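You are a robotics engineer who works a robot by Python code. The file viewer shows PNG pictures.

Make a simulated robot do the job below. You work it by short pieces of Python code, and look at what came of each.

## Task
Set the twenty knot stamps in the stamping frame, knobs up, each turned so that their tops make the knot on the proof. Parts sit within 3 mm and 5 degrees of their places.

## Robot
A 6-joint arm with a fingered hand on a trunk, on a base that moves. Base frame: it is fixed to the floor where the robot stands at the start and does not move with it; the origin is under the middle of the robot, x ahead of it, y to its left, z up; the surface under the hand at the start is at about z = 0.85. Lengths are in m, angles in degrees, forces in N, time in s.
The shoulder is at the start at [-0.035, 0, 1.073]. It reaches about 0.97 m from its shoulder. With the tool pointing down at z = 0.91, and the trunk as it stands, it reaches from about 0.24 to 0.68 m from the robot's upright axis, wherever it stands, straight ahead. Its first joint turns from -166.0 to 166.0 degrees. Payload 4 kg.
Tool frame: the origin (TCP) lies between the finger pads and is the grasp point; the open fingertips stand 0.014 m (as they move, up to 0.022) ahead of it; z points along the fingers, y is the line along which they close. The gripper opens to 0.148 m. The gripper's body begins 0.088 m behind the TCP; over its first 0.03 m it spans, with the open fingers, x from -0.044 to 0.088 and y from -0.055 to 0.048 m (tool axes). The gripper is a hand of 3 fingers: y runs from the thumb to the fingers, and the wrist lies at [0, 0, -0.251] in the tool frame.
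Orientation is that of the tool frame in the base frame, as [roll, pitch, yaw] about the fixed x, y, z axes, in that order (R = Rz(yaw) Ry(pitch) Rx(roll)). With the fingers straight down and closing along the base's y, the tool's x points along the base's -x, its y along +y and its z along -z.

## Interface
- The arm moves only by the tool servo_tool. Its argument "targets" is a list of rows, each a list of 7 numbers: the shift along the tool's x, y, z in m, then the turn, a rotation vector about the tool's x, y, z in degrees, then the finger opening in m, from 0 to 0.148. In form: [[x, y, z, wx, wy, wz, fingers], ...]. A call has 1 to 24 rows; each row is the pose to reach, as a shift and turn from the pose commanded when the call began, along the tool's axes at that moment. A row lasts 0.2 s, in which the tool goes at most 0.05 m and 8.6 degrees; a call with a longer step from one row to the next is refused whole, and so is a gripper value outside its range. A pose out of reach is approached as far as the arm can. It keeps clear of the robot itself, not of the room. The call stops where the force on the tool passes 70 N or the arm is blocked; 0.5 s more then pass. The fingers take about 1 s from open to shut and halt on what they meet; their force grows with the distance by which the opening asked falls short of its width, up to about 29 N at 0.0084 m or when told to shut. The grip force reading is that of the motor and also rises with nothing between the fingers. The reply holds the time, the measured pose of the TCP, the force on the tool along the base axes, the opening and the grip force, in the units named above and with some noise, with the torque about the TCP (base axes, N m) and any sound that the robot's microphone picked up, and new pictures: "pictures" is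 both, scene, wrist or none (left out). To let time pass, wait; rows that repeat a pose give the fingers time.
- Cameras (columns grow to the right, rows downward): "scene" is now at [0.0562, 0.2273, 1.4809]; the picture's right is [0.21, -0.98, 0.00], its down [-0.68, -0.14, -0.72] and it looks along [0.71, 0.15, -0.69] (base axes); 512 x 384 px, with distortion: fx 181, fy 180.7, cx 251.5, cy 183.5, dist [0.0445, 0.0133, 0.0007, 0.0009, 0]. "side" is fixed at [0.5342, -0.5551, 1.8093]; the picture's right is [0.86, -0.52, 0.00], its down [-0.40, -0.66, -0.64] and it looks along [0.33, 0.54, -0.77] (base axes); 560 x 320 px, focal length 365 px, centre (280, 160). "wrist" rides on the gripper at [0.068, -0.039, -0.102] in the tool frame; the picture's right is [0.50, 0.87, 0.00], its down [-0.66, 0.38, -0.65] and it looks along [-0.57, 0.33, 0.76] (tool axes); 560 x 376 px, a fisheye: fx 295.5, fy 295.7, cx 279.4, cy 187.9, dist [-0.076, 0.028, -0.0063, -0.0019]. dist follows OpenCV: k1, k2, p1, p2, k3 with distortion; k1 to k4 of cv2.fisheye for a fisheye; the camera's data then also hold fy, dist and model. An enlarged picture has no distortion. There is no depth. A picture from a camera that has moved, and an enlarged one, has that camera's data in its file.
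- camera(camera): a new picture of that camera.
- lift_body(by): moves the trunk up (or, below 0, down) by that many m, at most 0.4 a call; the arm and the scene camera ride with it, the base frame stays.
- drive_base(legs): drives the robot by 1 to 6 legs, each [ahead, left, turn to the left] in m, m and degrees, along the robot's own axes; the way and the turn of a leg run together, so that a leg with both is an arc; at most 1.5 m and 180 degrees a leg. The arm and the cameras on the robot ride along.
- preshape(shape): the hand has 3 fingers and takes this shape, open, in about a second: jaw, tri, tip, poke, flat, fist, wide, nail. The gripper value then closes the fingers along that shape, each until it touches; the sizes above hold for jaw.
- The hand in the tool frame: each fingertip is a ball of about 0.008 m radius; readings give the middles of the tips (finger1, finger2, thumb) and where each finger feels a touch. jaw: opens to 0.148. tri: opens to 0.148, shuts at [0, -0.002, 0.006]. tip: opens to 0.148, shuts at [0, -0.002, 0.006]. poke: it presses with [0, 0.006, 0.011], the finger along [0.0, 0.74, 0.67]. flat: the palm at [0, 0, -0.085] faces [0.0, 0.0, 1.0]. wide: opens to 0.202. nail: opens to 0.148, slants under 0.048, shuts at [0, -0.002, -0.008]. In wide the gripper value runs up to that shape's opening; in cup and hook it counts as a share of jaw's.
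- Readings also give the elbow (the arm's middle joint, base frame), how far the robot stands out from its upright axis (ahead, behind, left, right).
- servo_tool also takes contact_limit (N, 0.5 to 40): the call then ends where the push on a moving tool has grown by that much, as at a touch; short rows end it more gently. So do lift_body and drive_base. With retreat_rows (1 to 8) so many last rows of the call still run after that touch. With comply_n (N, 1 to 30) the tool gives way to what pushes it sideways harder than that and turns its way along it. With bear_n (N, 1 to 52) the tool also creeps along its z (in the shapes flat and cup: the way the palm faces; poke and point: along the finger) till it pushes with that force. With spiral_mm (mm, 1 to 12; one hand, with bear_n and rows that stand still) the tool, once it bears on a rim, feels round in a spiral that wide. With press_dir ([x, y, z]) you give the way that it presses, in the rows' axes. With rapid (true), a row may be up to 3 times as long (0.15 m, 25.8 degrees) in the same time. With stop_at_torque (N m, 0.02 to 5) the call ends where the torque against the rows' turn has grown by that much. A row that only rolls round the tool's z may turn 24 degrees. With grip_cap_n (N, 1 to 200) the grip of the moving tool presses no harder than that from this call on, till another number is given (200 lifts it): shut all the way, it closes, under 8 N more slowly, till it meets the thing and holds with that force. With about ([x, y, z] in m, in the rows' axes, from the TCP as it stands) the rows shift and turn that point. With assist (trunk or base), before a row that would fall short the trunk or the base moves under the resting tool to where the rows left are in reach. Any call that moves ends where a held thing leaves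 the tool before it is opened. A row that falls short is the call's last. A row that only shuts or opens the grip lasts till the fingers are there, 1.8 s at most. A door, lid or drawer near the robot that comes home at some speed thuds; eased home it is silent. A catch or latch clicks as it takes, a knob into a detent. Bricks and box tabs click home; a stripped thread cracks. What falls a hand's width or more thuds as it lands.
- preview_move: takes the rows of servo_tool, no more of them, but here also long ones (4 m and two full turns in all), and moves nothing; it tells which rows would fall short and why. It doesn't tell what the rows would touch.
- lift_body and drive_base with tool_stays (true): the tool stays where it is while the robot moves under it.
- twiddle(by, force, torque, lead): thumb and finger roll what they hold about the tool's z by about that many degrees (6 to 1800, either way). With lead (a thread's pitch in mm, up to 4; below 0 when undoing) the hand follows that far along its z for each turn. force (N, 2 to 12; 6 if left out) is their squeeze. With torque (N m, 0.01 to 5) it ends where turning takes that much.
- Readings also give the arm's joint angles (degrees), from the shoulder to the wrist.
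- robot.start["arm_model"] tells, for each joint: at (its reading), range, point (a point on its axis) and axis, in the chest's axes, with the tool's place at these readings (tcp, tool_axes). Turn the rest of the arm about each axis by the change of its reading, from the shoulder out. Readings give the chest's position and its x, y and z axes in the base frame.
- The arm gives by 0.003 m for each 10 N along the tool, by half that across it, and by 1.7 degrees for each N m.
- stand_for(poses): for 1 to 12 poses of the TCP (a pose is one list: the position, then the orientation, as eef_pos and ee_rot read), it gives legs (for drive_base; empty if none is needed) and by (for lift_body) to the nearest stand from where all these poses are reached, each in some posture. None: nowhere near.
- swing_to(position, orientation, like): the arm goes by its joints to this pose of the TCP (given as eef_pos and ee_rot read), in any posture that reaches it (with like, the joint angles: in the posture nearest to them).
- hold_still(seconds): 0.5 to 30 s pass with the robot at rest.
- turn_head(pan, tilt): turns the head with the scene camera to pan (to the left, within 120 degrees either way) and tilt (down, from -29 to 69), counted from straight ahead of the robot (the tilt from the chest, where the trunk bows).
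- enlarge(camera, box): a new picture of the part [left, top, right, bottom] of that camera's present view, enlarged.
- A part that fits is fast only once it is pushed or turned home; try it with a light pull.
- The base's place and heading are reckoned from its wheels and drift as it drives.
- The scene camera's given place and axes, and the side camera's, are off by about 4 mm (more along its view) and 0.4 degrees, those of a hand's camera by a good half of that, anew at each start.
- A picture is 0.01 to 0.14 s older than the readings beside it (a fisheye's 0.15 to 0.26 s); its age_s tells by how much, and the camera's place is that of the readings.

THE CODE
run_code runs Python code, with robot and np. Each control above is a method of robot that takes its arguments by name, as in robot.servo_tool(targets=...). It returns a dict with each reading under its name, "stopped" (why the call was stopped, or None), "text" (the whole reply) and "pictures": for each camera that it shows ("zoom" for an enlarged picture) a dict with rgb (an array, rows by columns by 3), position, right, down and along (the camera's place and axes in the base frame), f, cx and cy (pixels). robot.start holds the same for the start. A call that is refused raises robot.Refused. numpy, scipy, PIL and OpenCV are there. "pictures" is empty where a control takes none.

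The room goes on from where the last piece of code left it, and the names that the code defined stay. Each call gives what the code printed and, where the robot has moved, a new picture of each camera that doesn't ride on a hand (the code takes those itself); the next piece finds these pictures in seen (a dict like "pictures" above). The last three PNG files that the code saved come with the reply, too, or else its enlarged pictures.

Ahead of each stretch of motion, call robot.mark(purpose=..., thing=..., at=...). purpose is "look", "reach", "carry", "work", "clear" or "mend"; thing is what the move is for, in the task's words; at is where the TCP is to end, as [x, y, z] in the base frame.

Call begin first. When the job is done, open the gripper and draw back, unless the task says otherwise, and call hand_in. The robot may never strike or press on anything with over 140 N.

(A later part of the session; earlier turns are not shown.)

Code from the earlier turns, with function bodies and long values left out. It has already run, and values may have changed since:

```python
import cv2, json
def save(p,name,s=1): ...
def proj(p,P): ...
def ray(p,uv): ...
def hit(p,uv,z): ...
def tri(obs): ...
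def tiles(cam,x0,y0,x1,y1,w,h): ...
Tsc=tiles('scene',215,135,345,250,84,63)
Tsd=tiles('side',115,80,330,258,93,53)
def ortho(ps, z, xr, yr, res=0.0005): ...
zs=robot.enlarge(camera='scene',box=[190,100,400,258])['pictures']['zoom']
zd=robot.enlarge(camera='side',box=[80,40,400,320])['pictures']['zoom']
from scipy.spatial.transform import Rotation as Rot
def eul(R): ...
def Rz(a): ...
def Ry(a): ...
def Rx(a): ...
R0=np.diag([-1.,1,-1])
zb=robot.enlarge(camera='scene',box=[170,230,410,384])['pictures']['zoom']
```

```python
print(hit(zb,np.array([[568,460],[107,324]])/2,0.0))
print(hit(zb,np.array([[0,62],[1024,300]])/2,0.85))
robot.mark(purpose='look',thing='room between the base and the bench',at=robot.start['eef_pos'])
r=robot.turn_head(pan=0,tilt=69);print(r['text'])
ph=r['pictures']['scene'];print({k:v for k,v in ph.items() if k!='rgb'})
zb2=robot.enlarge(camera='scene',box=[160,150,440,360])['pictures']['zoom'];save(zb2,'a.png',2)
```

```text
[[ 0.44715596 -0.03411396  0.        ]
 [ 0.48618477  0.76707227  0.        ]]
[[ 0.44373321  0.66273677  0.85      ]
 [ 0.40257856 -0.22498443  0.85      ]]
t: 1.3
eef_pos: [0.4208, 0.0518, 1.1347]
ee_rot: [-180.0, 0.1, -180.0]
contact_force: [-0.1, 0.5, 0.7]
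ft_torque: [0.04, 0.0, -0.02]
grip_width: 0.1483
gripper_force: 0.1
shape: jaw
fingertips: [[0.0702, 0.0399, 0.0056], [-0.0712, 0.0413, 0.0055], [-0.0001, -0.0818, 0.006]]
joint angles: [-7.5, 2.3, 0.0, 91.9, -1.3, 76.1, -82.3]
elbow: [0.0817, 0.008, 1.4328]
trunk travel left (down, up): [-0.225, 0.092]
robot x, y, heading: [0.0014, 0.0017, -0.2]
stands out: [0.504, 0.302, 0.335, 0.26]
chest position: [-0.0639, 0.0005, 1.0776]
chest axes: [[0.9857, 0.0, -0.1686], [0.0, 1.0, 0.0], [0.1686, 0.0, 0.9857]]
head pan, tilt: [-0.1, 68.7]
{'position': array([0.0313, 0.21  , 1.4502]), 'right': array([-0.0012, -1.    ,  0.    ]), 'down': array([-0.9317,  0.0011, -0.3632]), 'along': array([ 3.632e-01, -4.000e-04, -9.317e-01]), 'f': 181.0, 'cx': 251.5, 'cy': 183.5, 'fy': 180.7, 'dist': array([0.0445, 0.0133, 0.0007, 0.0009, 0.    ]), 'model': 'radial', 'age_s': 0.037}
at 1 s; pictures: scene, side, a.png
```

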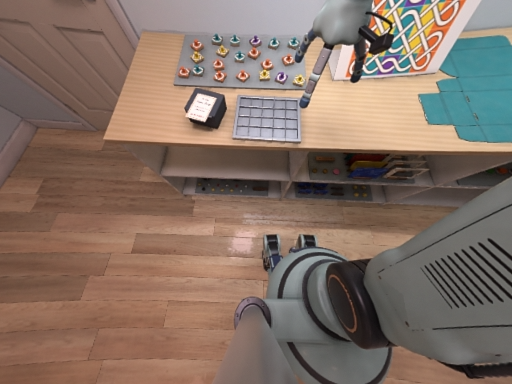

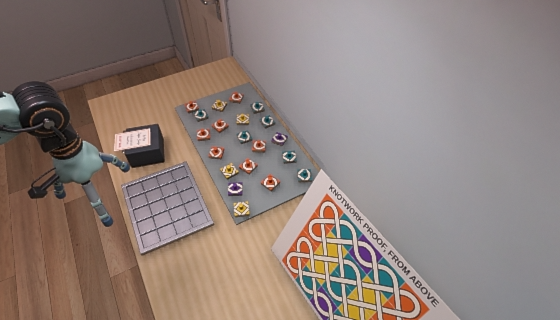

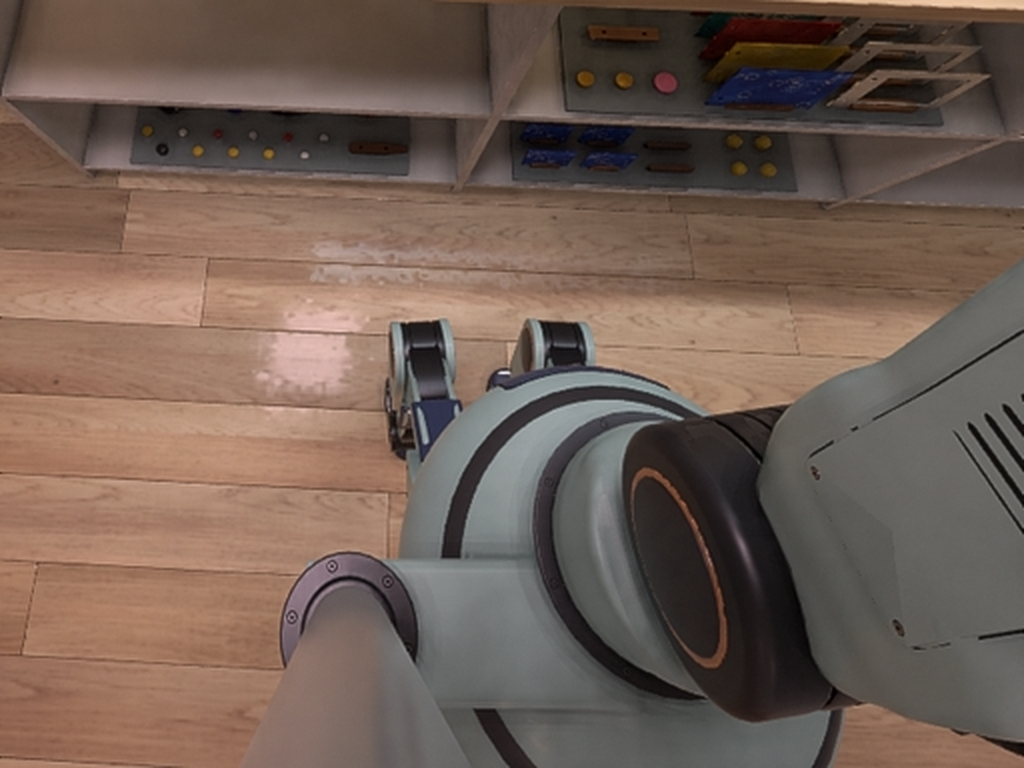

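```python
def at_y(p,uv,y):
    d=ray(p,np.array(uv)/2)[0]; t=(y-p['position'][1])/d[1]; return p['position']+t*d
k=at_y(zb2,(491,340),0);print('knee mid',k)
print('knee fronts',hit(zb2,np.array([[420,320],[560,320]])/2,k[2]))
print('knee tri',tri([(zb2,np.array((452,335))/2),(zb,np.array((542,715))/2)]))
for z in (0.7,0.75,0.8,0.85,0.9):
    print(z,hit(zb2,np.array([[400,580],[842,710],[580,366],[700,412],[440,435]])/2,z).round(3)[:,:2].tolist())
print('shelf',hit(zb2,np.array([[458,190],[87,177]])/2,0))
Tsc2=tiles('scene',172,25,310,150,84,63)
save(ortho(Tsc2,0.868,(0.40,1.06),(-0.06,0.58)),'a.png')
zb3=robot.enlarge(camera='scene',box=[236,225,336,300])['pictures']['zoom'];save(zb3,'b.png',2)
```

```text
knee mid [0.10726655 0.         0.41379045]
knee fronts [[ 0.135231    0.10096291  0.41379045]
 [ 0.13498697 -0.10239762  0.41379045]]
knee tri (array([ 0.14648237, -0.00431228,  0.01136928]), [np.float64(8.309835954908497e-05), np.float64(8.309835954910536e-05)])
0.7 [[-0.127, 0.159], [-0.225, -0.226], [0.061, -0.031], [0.017, -0.147], [-0.004, 0.116]]
0.75 [[-0.117, 0.163], [-0.208, -0.197], [0.059, -0.015], [0.018, -0.123], [-0.002, 0.122]]
0.8 [[-0.106, 0.166], [-0.191, -0.168], [0.057, 0.001], [0.019, -0.099], [0.001, 0.128]]
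0.85 [[-0.095, 0.169], [-0.174, -0.139], [0.055, 0.017], [0.02, -0.075], [0.003, 0.135]]
0.9 [[-0.085, 0.173], [-0.157, -0.11], [0.053, 0.033], [0.021, -0.051], [0.005, 0.141]]
shelf [[ 0.45055879 -0.03640283  0.        ]
 [ 0.4810778   0.77507261  0.        ]]
at 1 s; pictures: a.png, b.png
```

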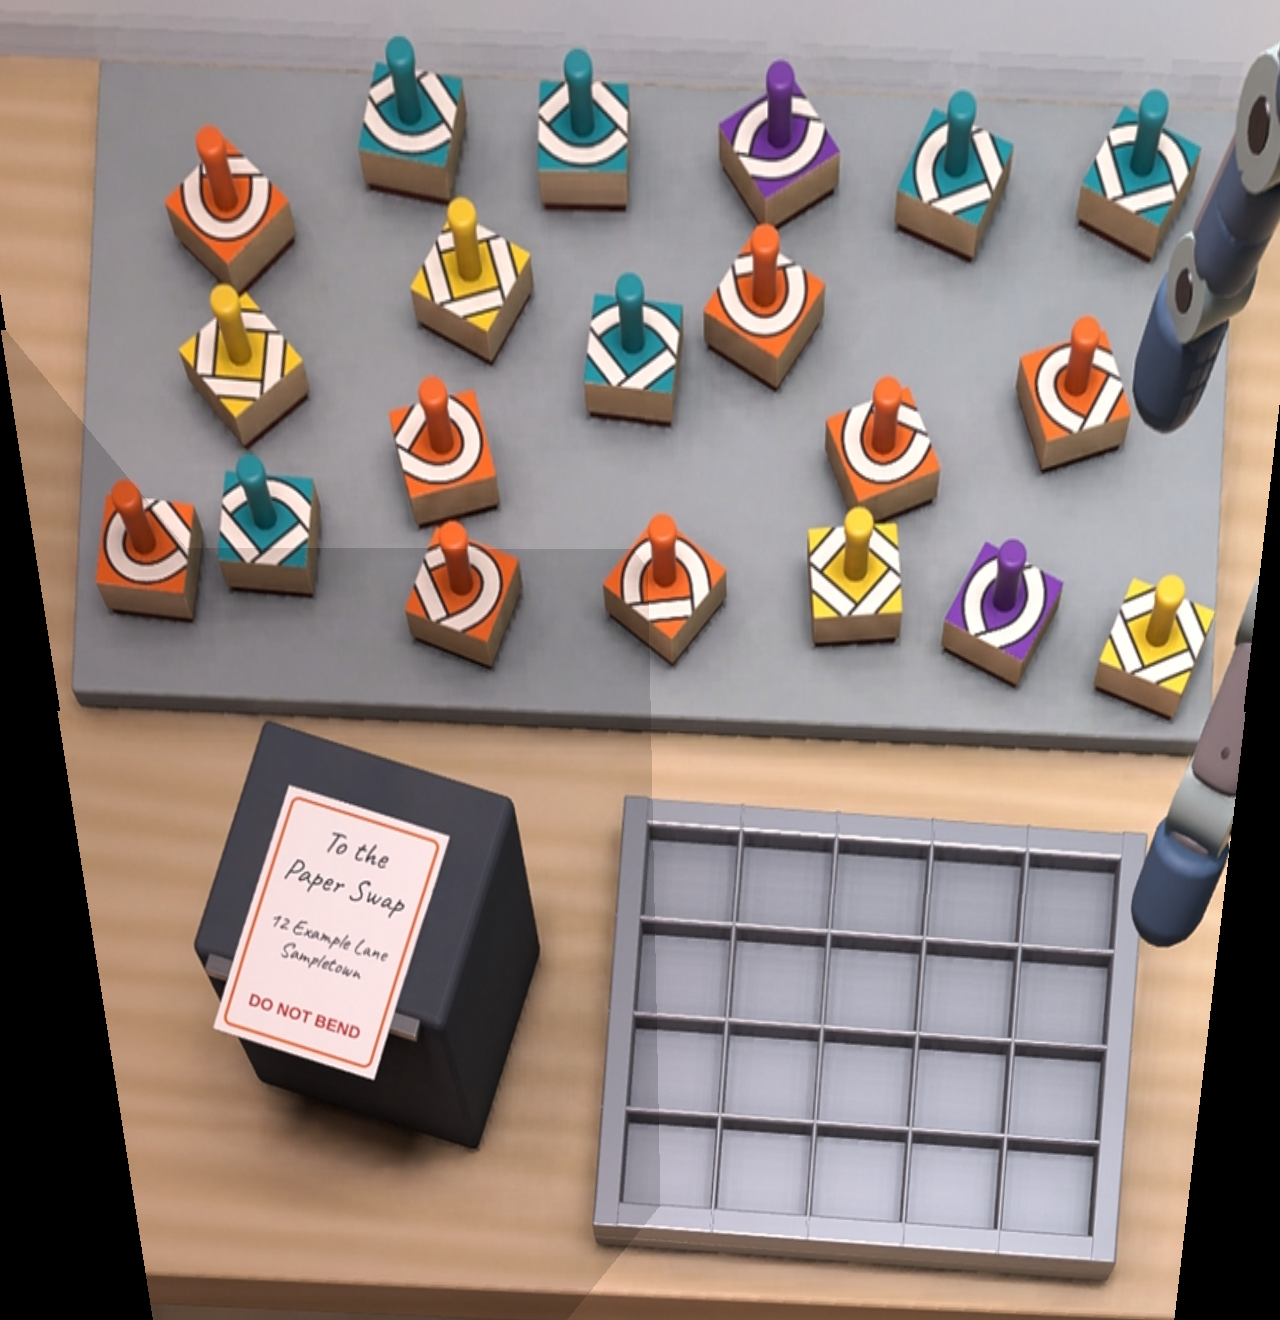

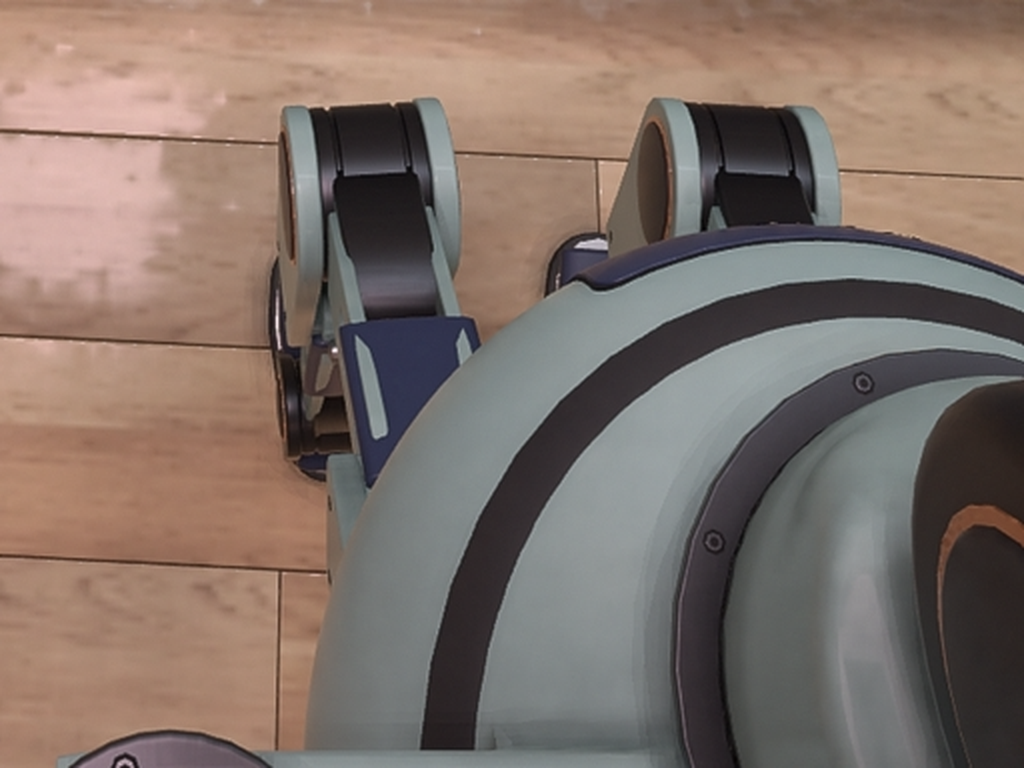

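```python
for p in ([-1.1,0,0.9],[0.3,1.2,0.9],[0.83,0.6,0.9],[0.83,-0.5,0.9],[0.86,0.9,0.9],[0.81,0.0,0.9],[0.82,0.0,0.9],[0.83,0.0,0.9]):
    r=robot.stand_for(poses=[p+[180,0,180]]);print(p,r['legs'],r['by'])
# close views of single stamps for the templates
ims=[]
for (x,y) in [(0.768,0.249),(0.742,0.005),(0.759,0.082),(0.884,0.266)]:
    ims.append(np.vstack([ortho(T,0.868,(x-0.03,x+0.03),(y-0.03,y+0.03),0.00015)[:400,:400] for T in (Tsc,Tsd)]))
save(np.hstack(ims),'a.png')
```

```text
[-1.1, 0, 0.9] [[-0.525, 0.075, 0.0], [0.0, 0.0, -15.0]] 0.0
[0.3, 1.2, 0.9] [[0.15, 0.675, 0.0]] 0.0
[0.83, 0.6, 0.9] [[0.675, 1.05, 0.0]] 0.0
[0.83, -0.5, 0.9] None None
[0.86, 0.9, 0.9] [[0.375, 1.05, 0.0]] 0.0
[0.81, 0.0, 0.9] [[0.15, 0.0, 0.0], [0.0, 0.0, -60.0]] 0.0
[0.82, 0.0, 0.9] [[0.15, 0.0, 0.0], [0.0, 0.0, -90.0]] 0.0
[0.83, 0.0, 0.9] [[0.15, 0.0, 0.0], [0.0, 0.0, -90.0]] 0.0
at 1 s; pictures: scene, side, a.png
```

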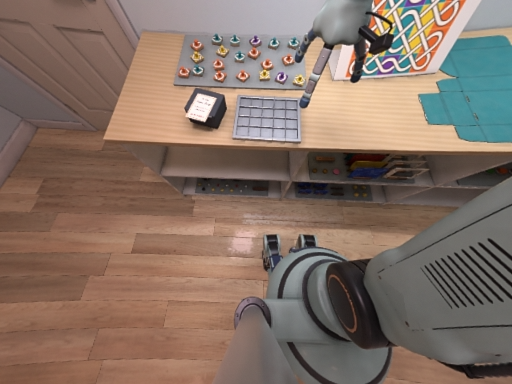

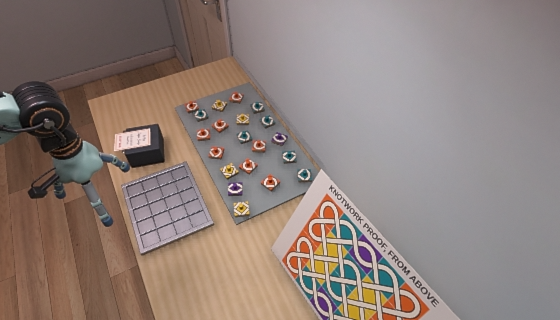

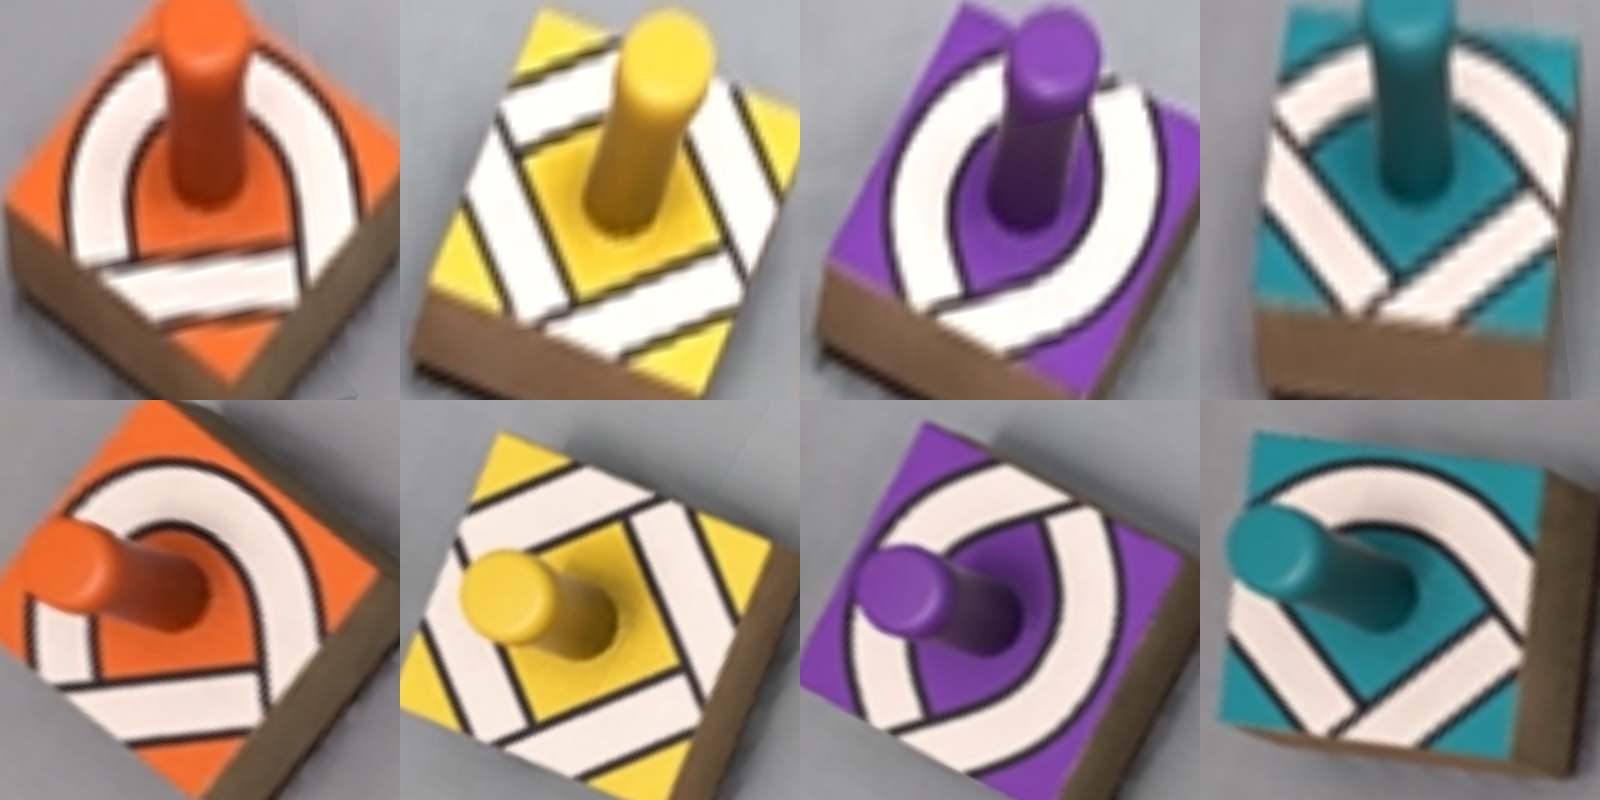

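```python
Tp=tiles('side',275,190,430,320,93,53)
Tp2=tiles('scene',335,0,480,90,84,63)
save(robot.enlarge(camera='scene',box=[325,0,485,100])['pictures']['zoom'],'b.png',2)
zp=robot.enlarge(camera='side',box=[265,165,465,320])['pictures']['zoom']
# cell-corner pixels (col,row) in the 2x picture of this view
cp={(0,0):(403,116),(5,0):(828,596),(0,4):(217,395),(1,0):(473,196),(2,0):(549,284),(3,0):(636,381),(4,0):(727,483),(1,4):(274,470),(2,4):(331,556),(2,1):(490,361),(3,1):(570,453)}
def nrm(p,uv): return (np.array(uv)-[p['cx'],p['cy']])/p['f']
Hp,_=cv2.findHomography(np.array(list(cp.keys()),float),np.array([nrm(zp,(np.array(v)+.5)/2-.5) for v in cp.values()]))
def proof_img(H,ps,n=200,c0=-0.1,c1=5.1,r0=-0.1,r1=4.1):
    C,Rr=np.meshgrid(np.arange(c0,c1,1/n),np.arange(r0,r1,1/n))
    q=np.stack([C,Rr,np.ones_like(C)],-1)@H.T; q=q[...,:2]/q[...,2:]
    out=np.zeros(C.shape+(3,),np.uint8); best=np.zeros(C.shape)
    for p in ps:
        uv=(q*p['f']+[p['cx'],p['cy']]).astype(np.float32);h,w=p['rgb'].shape[:2]
        m=np.minimum(np.minimum(uv[...,0],w-1-uv[...,0]),np.minimum(uv[...,1],h-1-uv[...,1]))
        im=cv2.remap(p['rgb'],uv[...,0],uv[...,1],cv2.INTER_LINEAR); s=m>best; out[s]=im[s];best[s]=m[s]
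    return out
PI=proof_img(Hp,Tp);save(PI,'a.png')
```

```text
at 1 s; pictures: b.png, a.png
```

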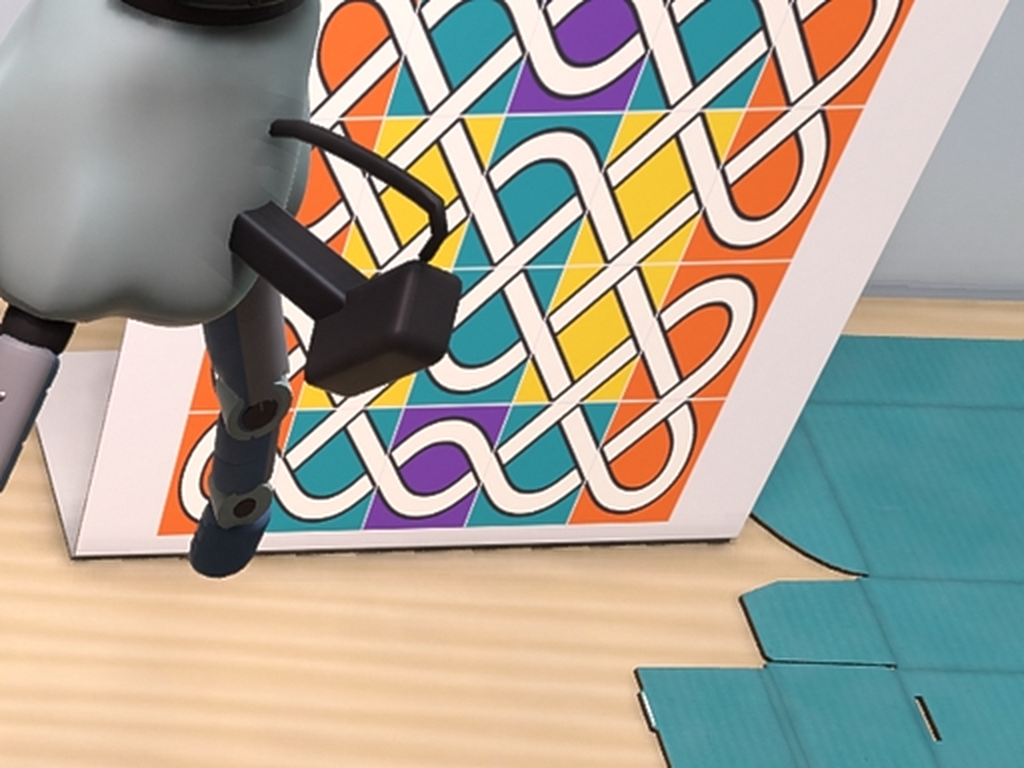

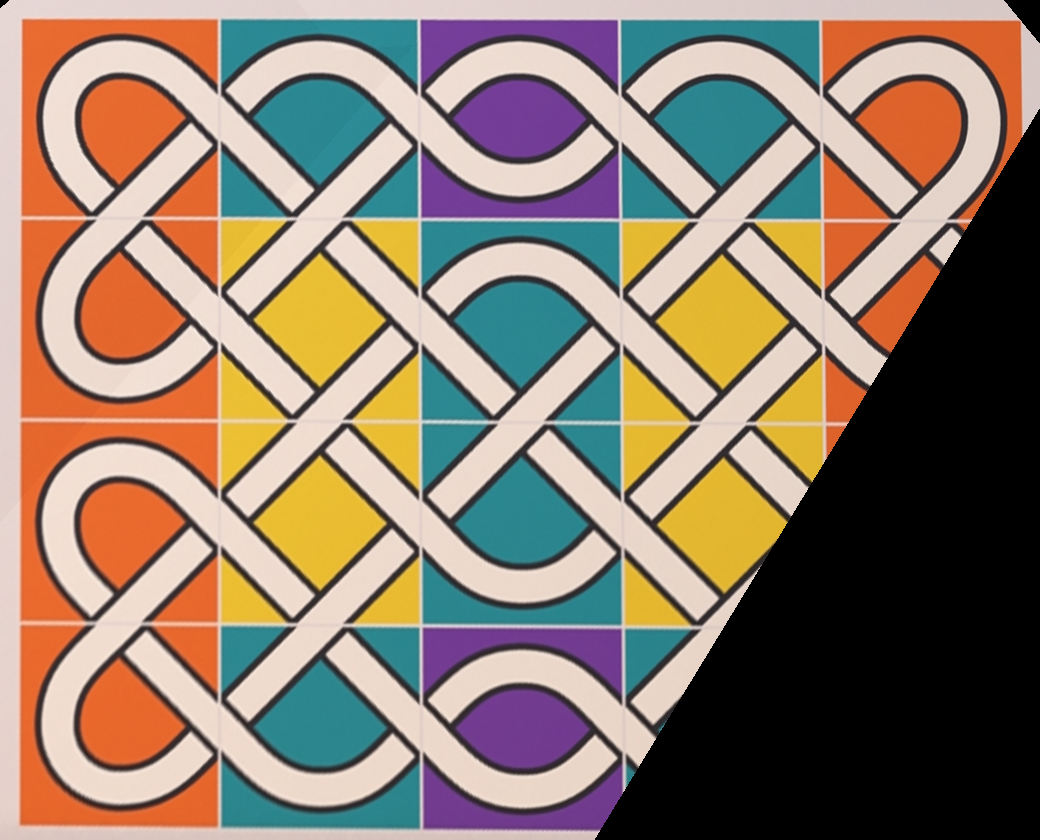

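```python
from scipy.spatial import cKDTree
from scipy.optimize import least_squares
from scipy.ndimage import map_coordinates, gaussian_filter
def bez(a,b,c,d,n=200):
    t=np.linspace(0,1,n)[:,None];a,b,c,d=map(np.array,(a,b,c,d))
    return (1-t)**3*a+3*(1-t)**2*t*b+3*(1-t)*t*t*c+t**3*d
MID=[np.array(v,float) for v in ((-1,0),(0,-1),(1,0),(0,1))] # L,B,R,T (ccw)
CLOSED={'Y':[], 'T':[3], 'P':[1,3], 'O':[0,3]}
def tile_maps(kind,U,V,par):
    ap,k1,k2,k3,wo,wi=par[:6]; cl=CLOSED[kind]; segs=[]
    for i in range(4):
        j=(i+1)%4; a=MID[i]*(ap if i in cl else 1); b=MID[j]*(ap if j in cl else 1)
        dg=(MID[j]-MID[i])/2**.5
        ta=MID[j] if i in cl else dg; tb=-MID[i] if j in cl else dg
        both=i in cl and j in cl
        ka=k3 if both else (k2 if i in cl else k1); kb=k3 if both else (k2 if j in cl else k1)
        s=bez(a,a+ta*ka,b-tb*kb,b); e=np.linspace(0,.5,60)[:,None]
        if i not in cl: s=np.vstack([(a-dg*e)[::-1],s])
        if j not in cl: s=np.vstack([s,b+dg*e])
        segs.append(s)
    Q=np.stack([U.ravel(),V.ravel()],-1)
    D=[cKDTree(s).query(Q)[0] for s in segs]; d=np.min(D,0)
    for i in range(4):
        if i in cl: continue
        near=(np.linalg.norm(Q-MID[i],axis=1)<0.45)&(D[i]<wo+0.004)
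        d=np.where(near,np.minimum(D[i],wo-0.01),d)
    d=d.reshape(U.shape); sm=0.012
    white=np.clip((wi-d)/sm+.5,0,1); col=np.clip((d-wo)/sm+.5,0,1)
    return white,col
g=np.arange(-0.9,0.9,0.01);Ug,Vg=np.meshgrid(g,-g)
def res_tpl(x):
    out=[]
    for n,(kind,c,r) in enumerate((('O',0,0),('T',2,1),('P',2,0),('Y',1,1))):
        w,cl=tile_maps(kind,Ug,Vg,x); w=gaussian_filter(w,1.5);cl=gaussian_filter(cl,1.5)
        px=(c+0.6)*200+Ug*100+x[6+2*n];py=(r+0.6)*200-Vg*100+x[7+2*n]
        I=np.stack([map_coordinates(PI[...,k].astype(float),[py,px],order=1).ravel() for k in range(3)],-1)
        A=np.stack([w.ravel(),cl.ravel(),np.ones(w.size)],-1); out.append((I-A@np.linalg.lstsq(A,I,rcond=None)[0]).ravel())
    return np.concatenate(out)
f=least_squares(res_tpl,[0.62,0.4,0.4,0.34,0.2,0.15]+[0.1]*8,diff_step=None,x_scale=[.01]*6+[1]*8,max_nfev=12)
TP=f.x[:6];print(f.x.round(3),np.std(f.fun))
N=400;g=(np.arange(N)+.5)/N*2-1;Ut,Vt=np.meshgrid(g,-g)
TPL={k:tile_maps(k,Ut,Vt,TP) for k in 'OTPY'}
COL={'O':(235,100,40),'T':(40,135,140),'P':(115,55,150),'Y':(240,195,45)}
save(np.hstack([(TPL[k][0][...,None]*240+TPL[k][1][...,None]*np.array(COL[k])).astype(np.uint8) for k in 'OTPY']),'a.png')
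```

```text
[ 0.61   0.627  0.4    0.335  0.224  0.163 -0.996 -2.894  0.372 -0.124
 -0.703 -1.564 -0.659 -0.423] 10.221523634088403
at 1 s; pictures: a.png
```

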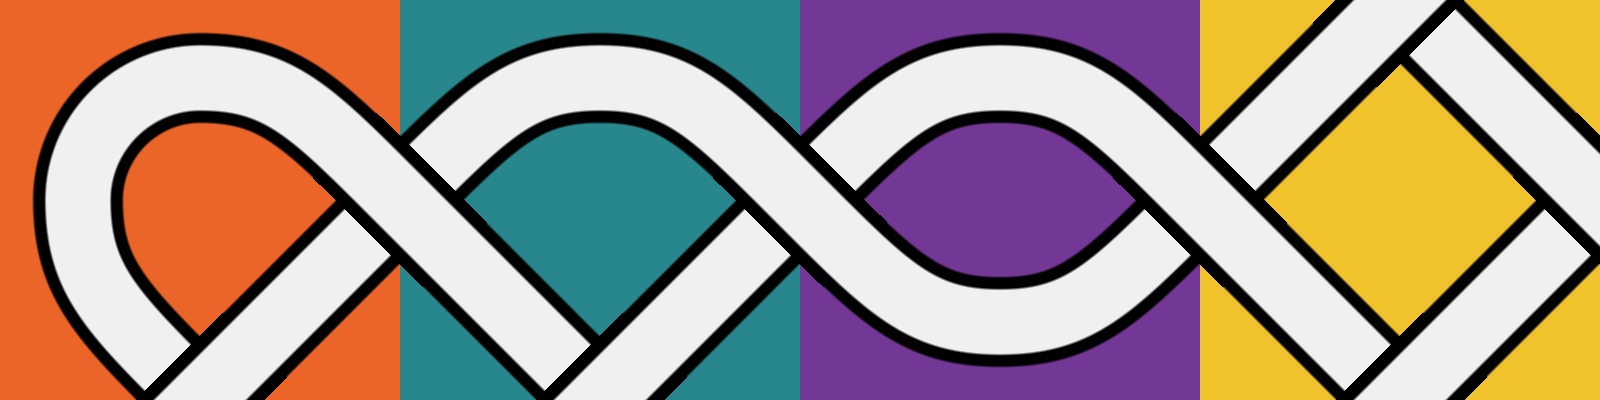

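```python
AS=0.024; HS=0.022; KH=0.024; KR=0.0065
TB={}
def tplb(kind,sig):
    key=(kind,round(sig,5))
    if key not in TB:
        s=sig/(2*0.024/N); TB[key]=[gaussian_filter(m,s,mode='nearest') for m in TPL[kind]]
    return TB[key]
def sgrid(step,h=0.0205):
    g=np.arange(-h,h+1e-9,step);X,Y=np.meshgrid(g,g);return np.stack([X.ravel(),Y.ravel(),0*X.ravel()],-1)
def tpl_at(kind,L,sig,a=None):
    a=a or AS; u=-L[:,1]/a; v=L[:,0]/a
    return np.stack([map_coordinates(m,[(1-v)/2*N-.5,(1+u)/2*N-.5],order=1,mode='nearest') for m in tplb(kind,sig)]+[np.ones(len(L))],-1)
def knob_free(L,c,R,cam,m=0.0015):
    e=R.T@(cam-c); t=KH/max(e[2],1e-3); ends=L[:,:2]+(e[:2]-L[:,:2])*t
    a=L[:,:2];d=ends-a; s=np.clip(-(a*d).sum(1)/np.maximum((d*d).sum(1),1e-12),0,1)
    return np.linalg.norm(a+s[:,None]*d,axis=1)>KR+m
def samp(im,uv):
    return np.stack([map_coordinates(im[...,k],[uv[:,1],uv[:,0]],order=1,mode='nearest') for k in range(3)],-1)
def best_pic(ps,c):
    if isinstance(ps,dict): return ps
    def mg(p):
        uv=proj(p,c)[0];h,w=p['rgb'].shape[:2];return min(uv[0],w-uv[0],uv[1],h-uv[1])
    return max(ps,key=mg)
def pxscale(p,c):
    uv=proj(p,[c,c+[.001,0,0],c+[0,.001,0]]);return np.sqrt(abs(np.linalg.det(uv[1:]-uv[0])))*1000
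def fit_stamp(p,kind,c,R,dof='xyw',sigs=(0.0015,0.0007,0.0003),mask=None,a=None):
    c=np.array(c,float);R=R.copy();aa=a or AS;Wt=None
    for sig in sigs:
        im=cv2.GaussianBlur(p['rgb'].astype(np.float32),(0,0),max(sig*pxscale(p,c),0.3))
        L=sgrid(max(sig*0.7,0.0005),HS-0.0008-1.5*sig); L=L[knob_free(L,c,R,p['position'],0.0008+sig)]
        uv=proj(p,c+L@R.T);h,w=im.shape[:2];ok=(uv[:,0]>1)&(uv[:,0]<w-2)&(uv[:,1]>1)&(uv[:,1]<h-2)
        if mask is not None: ok&=mask(c+L@R.T,uv,sig)
        L=L[ok]; A0=tpl_at(kind,L,np.hypot(sig,0.0002),aa)
        def pose(x):
            d=dict(zip(dof,x)); g=lambda k:d.get(k,0.)
            return c+np.array([g('x'),g('y'),g('z')])*1e-3,Rot.from_rotvec(np.radians([g('r'),g('p'),g('w')])).as_matrix()@R,aa+g('a')*1e-3
        W=np.ones(len(L))
        def res(x,raw=False):
            cc,RR,a_=pose(x); I=samp(im,proj(p,cc+L@RR.T))
            A=tpl_at(kind,L,np.hypot(sig,0.0002),a_) if 'a' in dof else A0
            A=np.hstack([A,A[:,:1]*L[:,:2]*50,A[:,1:2]*L[:,:2]*50])
            e=I-A@np.linalg.lstsq(A*W[:,None],I*W[:,None],rcond=None)[0]
            return e if raw else (e*W[:,None]).ravel()
        x=np.zeros(len(dof))
        for it in range(7):
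            e=np.linalg.norm(res(x,True),axis=1); s=max(np.median(e)*2.5,20); W=1/np.sqrt(1+(e/s)**4) if it else W
            r0=res(x); J=np.stack([(res(x+np.eye(len(x))[k]*0.05)-res(x-np.eye(len(x))[k]*0.05))/0.1 for k in range(len(x))],-1)
            dx=-np.linalg.lstsq(J,r0,rcond=None)[0]; x=x+np.clip(dx,-3,3)
            if it>1 and abs(dx).max()<0.01: break
        e=np.linalg.norm(res(x,True),axis=1); c,R,aa=pose(x)
    return dict(c=c,R=R,a=aa,err=float(np.median(e)),bad=float((e>60).mean()),n=len(L),yaw=float(np.degrees(np.arctan2(R[1,0],R[0,0]))))
def brute(p,kind,c,rng=0.006):
    im=cv2.GaussianBlur(p['rgb'].astype(np.float32),(0,0),0.0015*pxscale(p,c));L0=sgrid(0.002,0.019);best=[]
    for yaw in range(0,{'O':360,'T':360,'P':180,'Y':90}[kind],6):
        R=Rz(yaw);L=L0[knob_free(L0,c,R,p['position'],0.003)];A=tpl_at(kind,L,0.0015);Pi=np.linalg.pinv(A)
        for dx in np.arange(-rng,rng+1e-9,0.002):
            for dy in np.arange(-rng,rng+1e-9,0.002):
                cc=c+[dx,dy,0];I=samp(im,proj(p,cc+L@R.T));co=Pi@I
                best.append((((I-A@co)**2).sum()/((I-I.mean(0))**2).sum()+(co[0].sum()<0),yaw,dx,dy))
    b=min(best);return c+[b[2],b[3],0],Rz(b[1]),b[0]
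px=[('O',218,128),('T',403,42),('T',573,55),('P',770,70),('T',943,98),('T',1130,95),('Y',232,282),('Y',463,198),('T',624,272),('O',755,225),('O',1062,315),
    ('O',878,372),('O',432,372),('O',137,468),('T',258,445),('O',455,510),('O',656,502),('Y',845,498),('P',993,527),('Y',1142,563)]
S0=[]
for i,(k,u,v) in enumerate(px):
    c=np.array([1.02-v*0.0005,0.58-u*0.0005,0.868]);p=best_pic(Tsd,c);c,R,sc=brute(p,k,c,0.004)
    f=fit_stamp(p,k,c,R,'xywa');p2=best_pic(Tsc2,c);c2,R2,sc2=brute(p2,k,c+[0,-0.003,0],0.006);f2=fit_stamp(p2,k,c2,R2,'xywa')
    S0.append((k,f,f2));print(i,k,f['c'].round(4),round(f['yaw'],1),round(f['a'],4),round(f['err']),'|',((f2['c']-f['c'])*1e3).round(1),round(f2['yaw'],1),round(f2['a'],4),round(f2['err']))
```

```text
0 O [0.9561 0.4717 0.868 ] 135.5 0.0244 13 | [ 4.  -4.5  0. ] 135.2 0.0245 14
1 T [0.9991 0.3803 0.868 ] 168.2 0.0243 10 | [ 4.3 -5.1  0. ] 168.2 0.0244 14
2 T [0.9928 0.2943 0.868 ] 178.5 0.0243 9 | [ 4.5 -5.5  0. ] 178.6 0.0244 14
3 P [0.9871 0.1965 0.868 ] 32.1 0.0245 10 | [ 4.6 -5.8  0. ] 32.5 0.0246 12
4 T [0.9725 0.1089 0.868 ] 65.5 0.0243 9 | [ 4.8 -6.4  0. ] 65.3 0.0244 12
5 T [0.9728 0.0159 0.868 ] -28.7 0.0243 8 | [ 5.1 -6.8  0. ] -28.9 0.0244 13
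6 Y [0.8796 0.4647 0.868 ] 39.9 0.0242 13 | [ 3.6 -4.6  0. ] 40.0 0.0242 15
7 Y [0.9212 0.3504 0.868 ] 60.6 0.0241 11 | [ 4.1 -5.2  0. ] 60.6 0.0242 14
8 T [0.8851 0.2691 0.868 ] -7.3 0.0243 9 | [ 4.1 -5.4  0. ] -7.1 0.0244 12
9 O [0.9079 0.2038 0.868 ] 147.1 0.0244 10 | [ 4.2 -5.7  0. ] 146.5 0.0245 12
10 O [0.8637 0.0489 0.868 ] 17.1 0.0244 11 | [ 4.4 -6.5  0. ] 17.6 0.0245 11
11 O [0.8346 0.1447 0.868 ] 111.5 0.0244 8 | [ 4. -6.  0.] 111.4 0.0245 10
12 O [0.8351 0.3641 0.868 ] -165.6 0.0244 10 | [ 3.6 -5.1  0. ] -165.9 0.0245 13
13 O [0.7857 0.5125 0.868 ] 82.8 0.0243 11 | [ 2.9 -4.4  0. ] 82.9 0.0245 12
14 T [0.798  0.4523 0.868 ] -5.3 0.0242 9 | [ 3.3 -4.6  0. ] -5.1 0.0244 11
15 O [0.7653 0.3541 0.868 ] -111.4 0.0244 10 | [ 3.2 -4.8  0. ] -111.2 0.0245 11
16 O [0.7691 0.2534 0.868 ] -38.7 0.0244 8 | [ 3.4 -5.5  0. ] -39.0 0.0245 12
17 Y [0.7717 0.1584 0.868 ] 3.6 0.0241 9 | [ 3.7 -5.8  0. ] 3.7 0.0242 11
18 P [0.7563 0.0844 0.868 ] 61.8 0.0244 7 | [ 3.7 -6.3  0. ] 62.0 0.0246 7
19 Y [0.7388 0.0082 0.868 ] 67.6 0.0241 7 | [ 3.8 -6.7  0. ] 67.5 0.0243 12
at 1 s; pictures: none, as the robot has not moved
```

```python
h=lambda a:(np.array(a)+.5)/2-.5
print('printer top corners')
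for a,b in [((360,193),(232,386)),((366,229),(343,426)),((262,215),(160,492)),((377,275),(343,478)),((300,288),(287,559))]:
    print(tri([(zd,h(a)),(zs,h(b))]))
print('proof foot',tri([(zd,h((622,478))),(zs,h((838,445)))]))
print('table back corner',tri([(zd,h((533,37))),(zs,h((98,184)))]))
print('table front corner',hit(zd,h((202,137)),0.85))
print('proof top-left on rays',[hit(zd,h((735,296)),z).round(3) for z in (1.1,1.15,1.2,1.25)])
# proof plane from homography
Hn=Hp/np.linalg.norm(Hp[:,0]);Rc=np.stack([zp['right'],zp['down'],zp['along']],1)
if Hn[2,2]<0:Hn=-Hn
ex,ey,o=Rc@Hn[:,0],Rc@Hn[:,1],Rc@Hn[:,2];print(ex,ey,np.linalg.norm(ey))
foot=tri([(zd,h((622,478))),(zs,h((838,445)))])[0];n=np.cross(ex,ey);s=((foot-zp['position'])@n)/(o@n);print('cell',s)
d=ray(zd,h((735,296)))[0];print('proof TL',zd['position']+d*((foot-zd['position'])@n)/(d@n))
zw=robot.enlarge(camera='side',box=[205,20,298,73])['pictures']['zoom'];save(zw,'a.png',2)
zw2=robot.enlarge(camera='scene',box=[120,5,204,68])['pictures']['zoom'];save(zw2,'b.png',2)
AM=robot.start['arm_model'];JI=[0,1,3,4,5,6]
AP=np.array(AM['point'])[JI];AX=np.array(AM['axis'])[JI];AX/=np.linalg.norm(AX,axis=1)[:,None];Q0=np.array(AM['at'])[JI];QR=np.array(AM['range'])[JI]
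TA=Rot.from_matrix(np.array(AM['tool_axes']).T).as_matrix()
def fk_c(q):
    R=np.eye(3);t=np.zeros(3);pts=[];axs=[]
    for i in range(6):
        pts.append(R@AP[i]+t);axs.append(R@AX[i])
        Ri=cv2.Rodrigues(AX[i]*np.radians(q[i]-Q0[i]))[0]; t=R@(AP[i]-Ri@AP[i])+t;R=R@Ri
    return R@np.array(AM['tcp'])+t,R@TA,np.array(pts),np.array(axs)
def chest_of(r): return np.array(r['chest position']),Rot.from_matrix(np.array(r['chest axes']).T).as_matrix()
def ik(p,R,ch,q=None,n=40):
    q=Q0.copy() if q is None else np.array(q,float); pc=ch[1].T@(np.array(p)-ch[0]);Rc=ch[1].T@R
    for _ in range(n):
        t,Rt,pts,axs=fk_c(q); e=np.r_[pc-t,0.3*cv2.Rodrigues(Rc@Rt.T)[0].ravel()]
        if np.linalg.norm(e)<1e-4:break
        J=np.vstack([np.cross(axs,t-pts).T,0.3*axs.T]); dq=np.degrees(J.T@np.linalg.solve(J@J.T+2e-4*np.eye(6),e))
        q=q+dq*min(1,25/abs(dq).max()); q[:5]=np.clip(q[:5],QR[:5,0],QR[:5,1])
    return q,np.linalg.norm(e)
CH0=chest_of(robot.start);t,Rt,_,_=fk_c(Q0);print(CH0[0]+CH0[1]@t,eul(CH0[1]@Rt))
for x in (0.18,0.2,0.22,0.25,0.3,0.5,0.64,0.66,0.68,0.7):
    print(x,*[np.round(v,3) for v in ik([x,0,0.888],R0,CH0)])
```

```text
printer top corners
(array([0.63531915, 0.42485601, 0.92257756]), [np.float64(0.0003861714564934709), np.float64(0.00038617145649382396)])
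(array([0.60907627, 0.32148322, 0.934382  ]), [np.float64(0.01295033467651533), np.float64(0.01295033467651527)])
(array([0.49657087, 0.44757669, 0.92726976]), [np.float64(0.0013968898499107964), np.float64(0.0013968898499107088)])
(array([0.6050404 , 0.31432657, 0.85794224]), [np.float64(0.002832032732273141), np.float64(0.002832032732273176)])
(array([0.50044093, 0.34378271, 0.86301865]), [np.float64(0.0031247062569184562), np.float64(0.0031247062569185213)])
proof foot (array([ 0.75167803, -0.14991857,  0.85357267]), [np.float64(0.0029003877802953994), np.float64(0.002900387780295528)])
table back corner (array([1.07653891, 0.74702732, 0.84740768]), [np.float64(0.000593635185132391), np.float64(0.0005936351851324018)])
table front corner [[0.45556134 0.7775005  0.85      ]]
proof top-left on rays [array([[ 0.909, -0.133,  1.1  ]]), array([[ 0.883, -0.163,  1.15 ]]), array([[ 0.856, -0.192,  1.2  ]]), array([[ 0.83 , -0.222,  1.25 ]])]
[ 0.04467214 -0.99878463 -0.01774584] [-0.48283584 -0.00297574 -0.90373829] 1.0246375931268028
cell 0.0637615140070191
proof TL [ 0.89617698 -0.14727991  1.12421303]
[0.42193155 0.0527     1.13440319] [np.float64(-179.9995178914864), np.float64(0.01790925508500222), np.float64(179.99431148932288)]
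0.18 [ 1.4300e-01 -9.7430e+00  1.4700e+02  5.4000e-02  2.3706e+01 -9.0195e+01] 0.106
0.2 [ 1.3100e-01 -6.1330e+00  1.4700e+02  4.9000e-02  2.3391e+01 -9.0178e+01] 0.069
0.22 [ 1.2000e-01 -3.2190e+00  1.4700e+02  4.4000e-02  2.3783e+01 -9.0163e+01] 0.031
0.25 [ 1.0300e-01  2.3800e-01  1.4472e+02  2.6000e-02  2.5333e+01 -9.0128e+01] 0.0
0.3 [ 9.10000e-02  5.56000e+00  1.36074e+02  2.70000e-02  2.86570e+01
 -9.01170e+01] 0.0
0.5 [ 5.7000e-02  2.7485e+01  9.6060e+01  1.1000e-02  4.6748e+01 -9.0066e+01] 0.0
0.64 [ 4.6000e-02  4.9086e+01  5.3396e+01  8.0000e-03  6.7805e+01 -9.0049e+01] 0.0
0.66 [ 4.4000e-02  5.4112e+01  4.3218e+01  8.0000e-03  7.2960e+01 -9.0047e+01] 0.0
0.68 [ 4.3000e-02  6.1718e+01  2.7666e+01  8.0000e-03  8.0901e+01 -9.0044e+01] 0.0
0.7 [ 4.2000e-02  7.3296e+01  3.8170e+00  8.0000e-03  9.2693e+01 -9.0041e+01] 0.014
at 1 s; pictures: a.png, b.png
```

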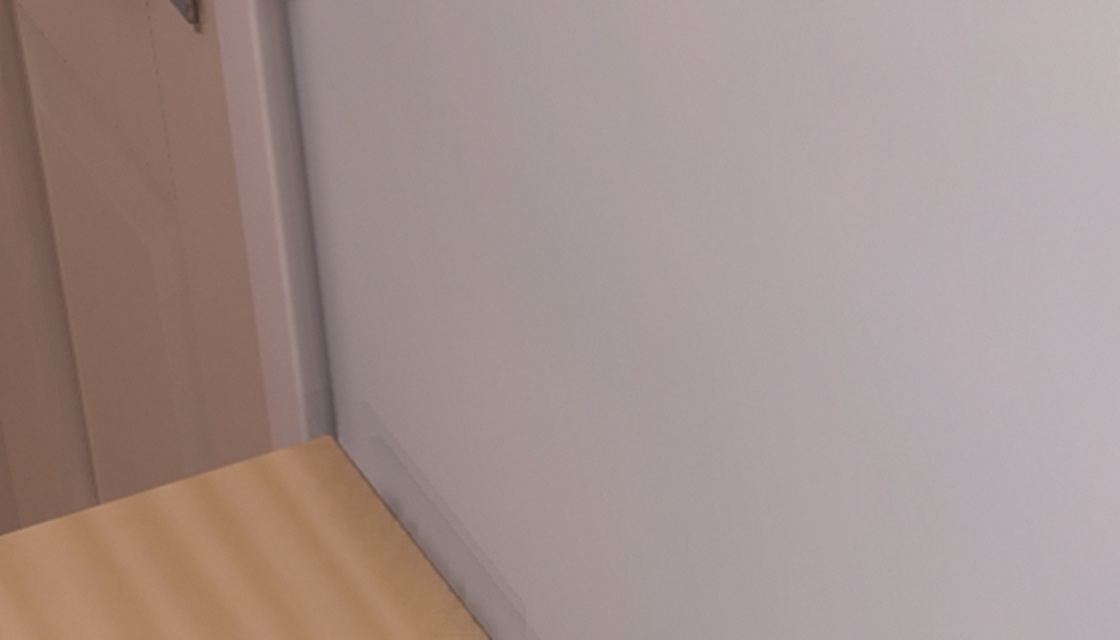

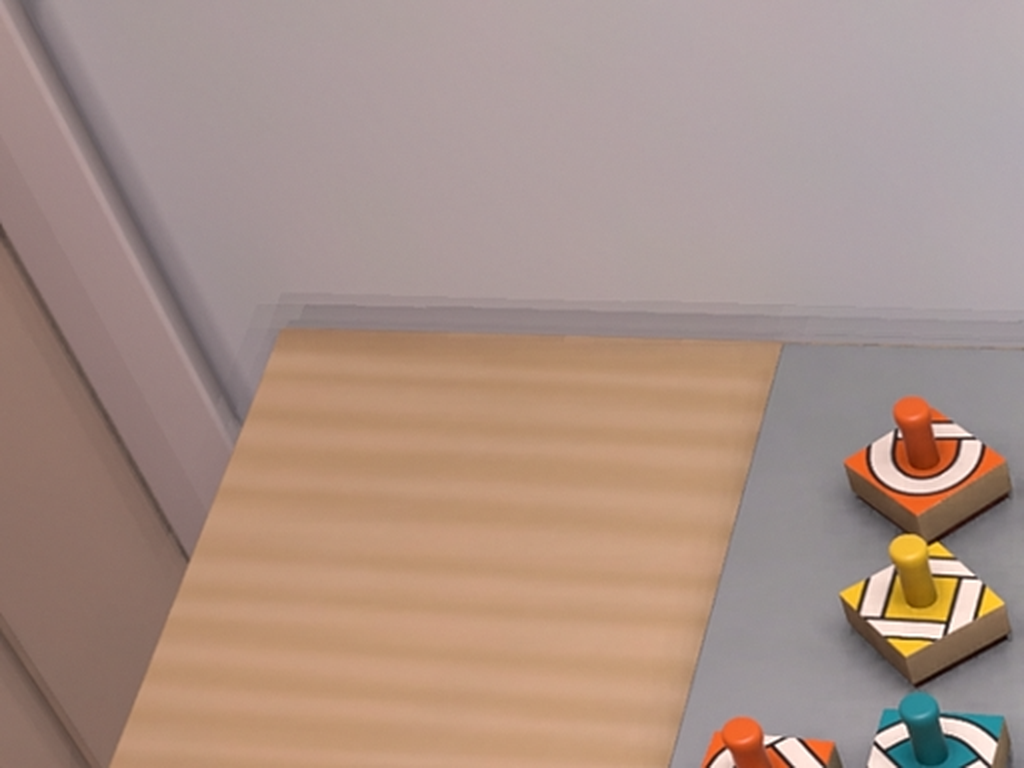

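```python
robot.mark(purpose='reach',thing='stand in front of the knot stamps and the stamping frame',at=[0.57,0.30,1.135])
t0=r0t=1.3
r=robot.drive_base(legs=[[0.15,0.25,0]]);print(r['text'])
for p in ([0.9,0.25,0.888],[0.86,0.25,0.888],[0.84,0.25,0.888]):
    s=robot.stand_for(poses=[p+[180,0,180]]);print(p,s['legs'],s['by'])
```

```text
t: 4.2
eef_pos: [0.5665, 0.2988, 1.1339]
ee_rot: [-180.0, 0.1, -179.8]
contact_force: [0.5, -0.1, 0.0]
ft_torque: [0.0, 0.01, 0.0]
grip_width: 0.1483
gripper_force: 0.0
shape: jaw
fingertips: [[0.0702, 0.0399, 0.0056], [-0.0712, 0.0413, 0.0055], [-0.0001, -0.0818, 0.006]]
joint angles: [-7.5, 2.3, 0.0, 91.9, -1.3, 76.1, -82.3]
elbow: [0.2254, 0.2525, 1.4326]
trunk travel left (down, up): [-0.225, 0.092]
robot x, y, heading: [0.1453, 0.2472, 0.3]
stands out: [0.504, 0.303, 0.334, 0.26]
chest position: [0.0816, 0.2451, 1.0774]
chest axes: [[0.9857, 0.003, -0.1684], [-0.003, 1.0, 0.0005], [0.1684, 0.0, 0.9857]]
head pan, tilt: [-0.1, 68.7]
[0.9, 0.25, 0.888] None None
[0.86, 0.25, 0.888] None None
[0.84, 0.25, 0.888] None None
at 4 s; pictures: scene, side
```

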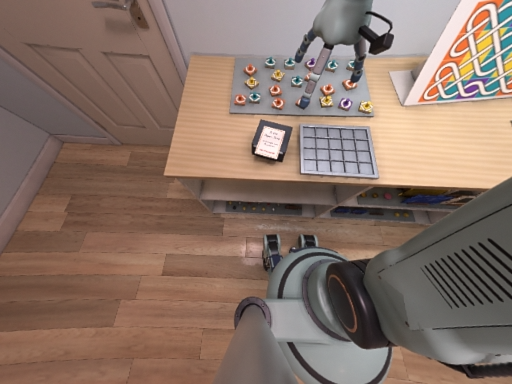

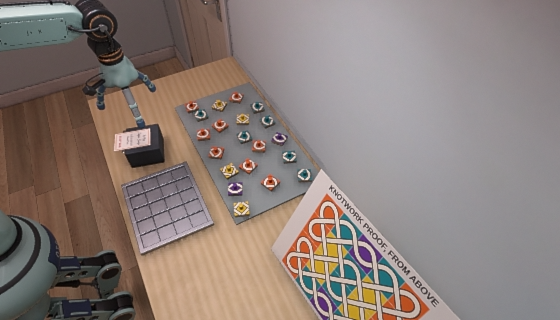

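```python
robot.mark(purpose='reach',thing='stand near enough for the far knot stamps',at=[0.677,0.30,1.135])
r=robot.drive_base(legs=[[0.11,0,0]],contact_limit=5);print(r['text'])
```

```text
t: 7.2
eef_pos: [0.6007, 0.2996, 1.1349]
ee_rot: [-180.0, 0.1, -179.8]
contact_force: [-1.5, -0.2, -0.2]
ft_torque: [-0.01, -0.01, 0.01]
grip_width: 0.1483
gripper_force: 0.1
shape: jaw
fingertips: [[0.0702, 0.0399, 0.0056], [-0.0712, 0.0413, 0.0055], [-0.0001, -0.0818, 0.006]]
joint angles: [-7.5, 2.3, 0.0, 91.9, -1.3, 76.1, -82.3]
elbow: [0.26, 0.2524, 1.4294]
trunk travel left (down, up): [-0.225, 0.092]
robot x, y, heading: [0.1802, 0.2455, 0.3]
stands out: [0.504, 0.302, 0.335, 0.26]
chest position: [0.1153, 0.2458, 1.078]
chest axes: [[0.9857, 0.0029, -0.1686], [-0.003, 1.0, 0.0], [0.1686, 0.0005, 0.9857]]
head pan, tilt: [-0.1, 68.7]
stops so far: 1
stopped in leg 1: the robot was blocked (the scanner: something stands in the base's way); the commanded pose is now the measured one
at 7 s; pictures: scene, side
```

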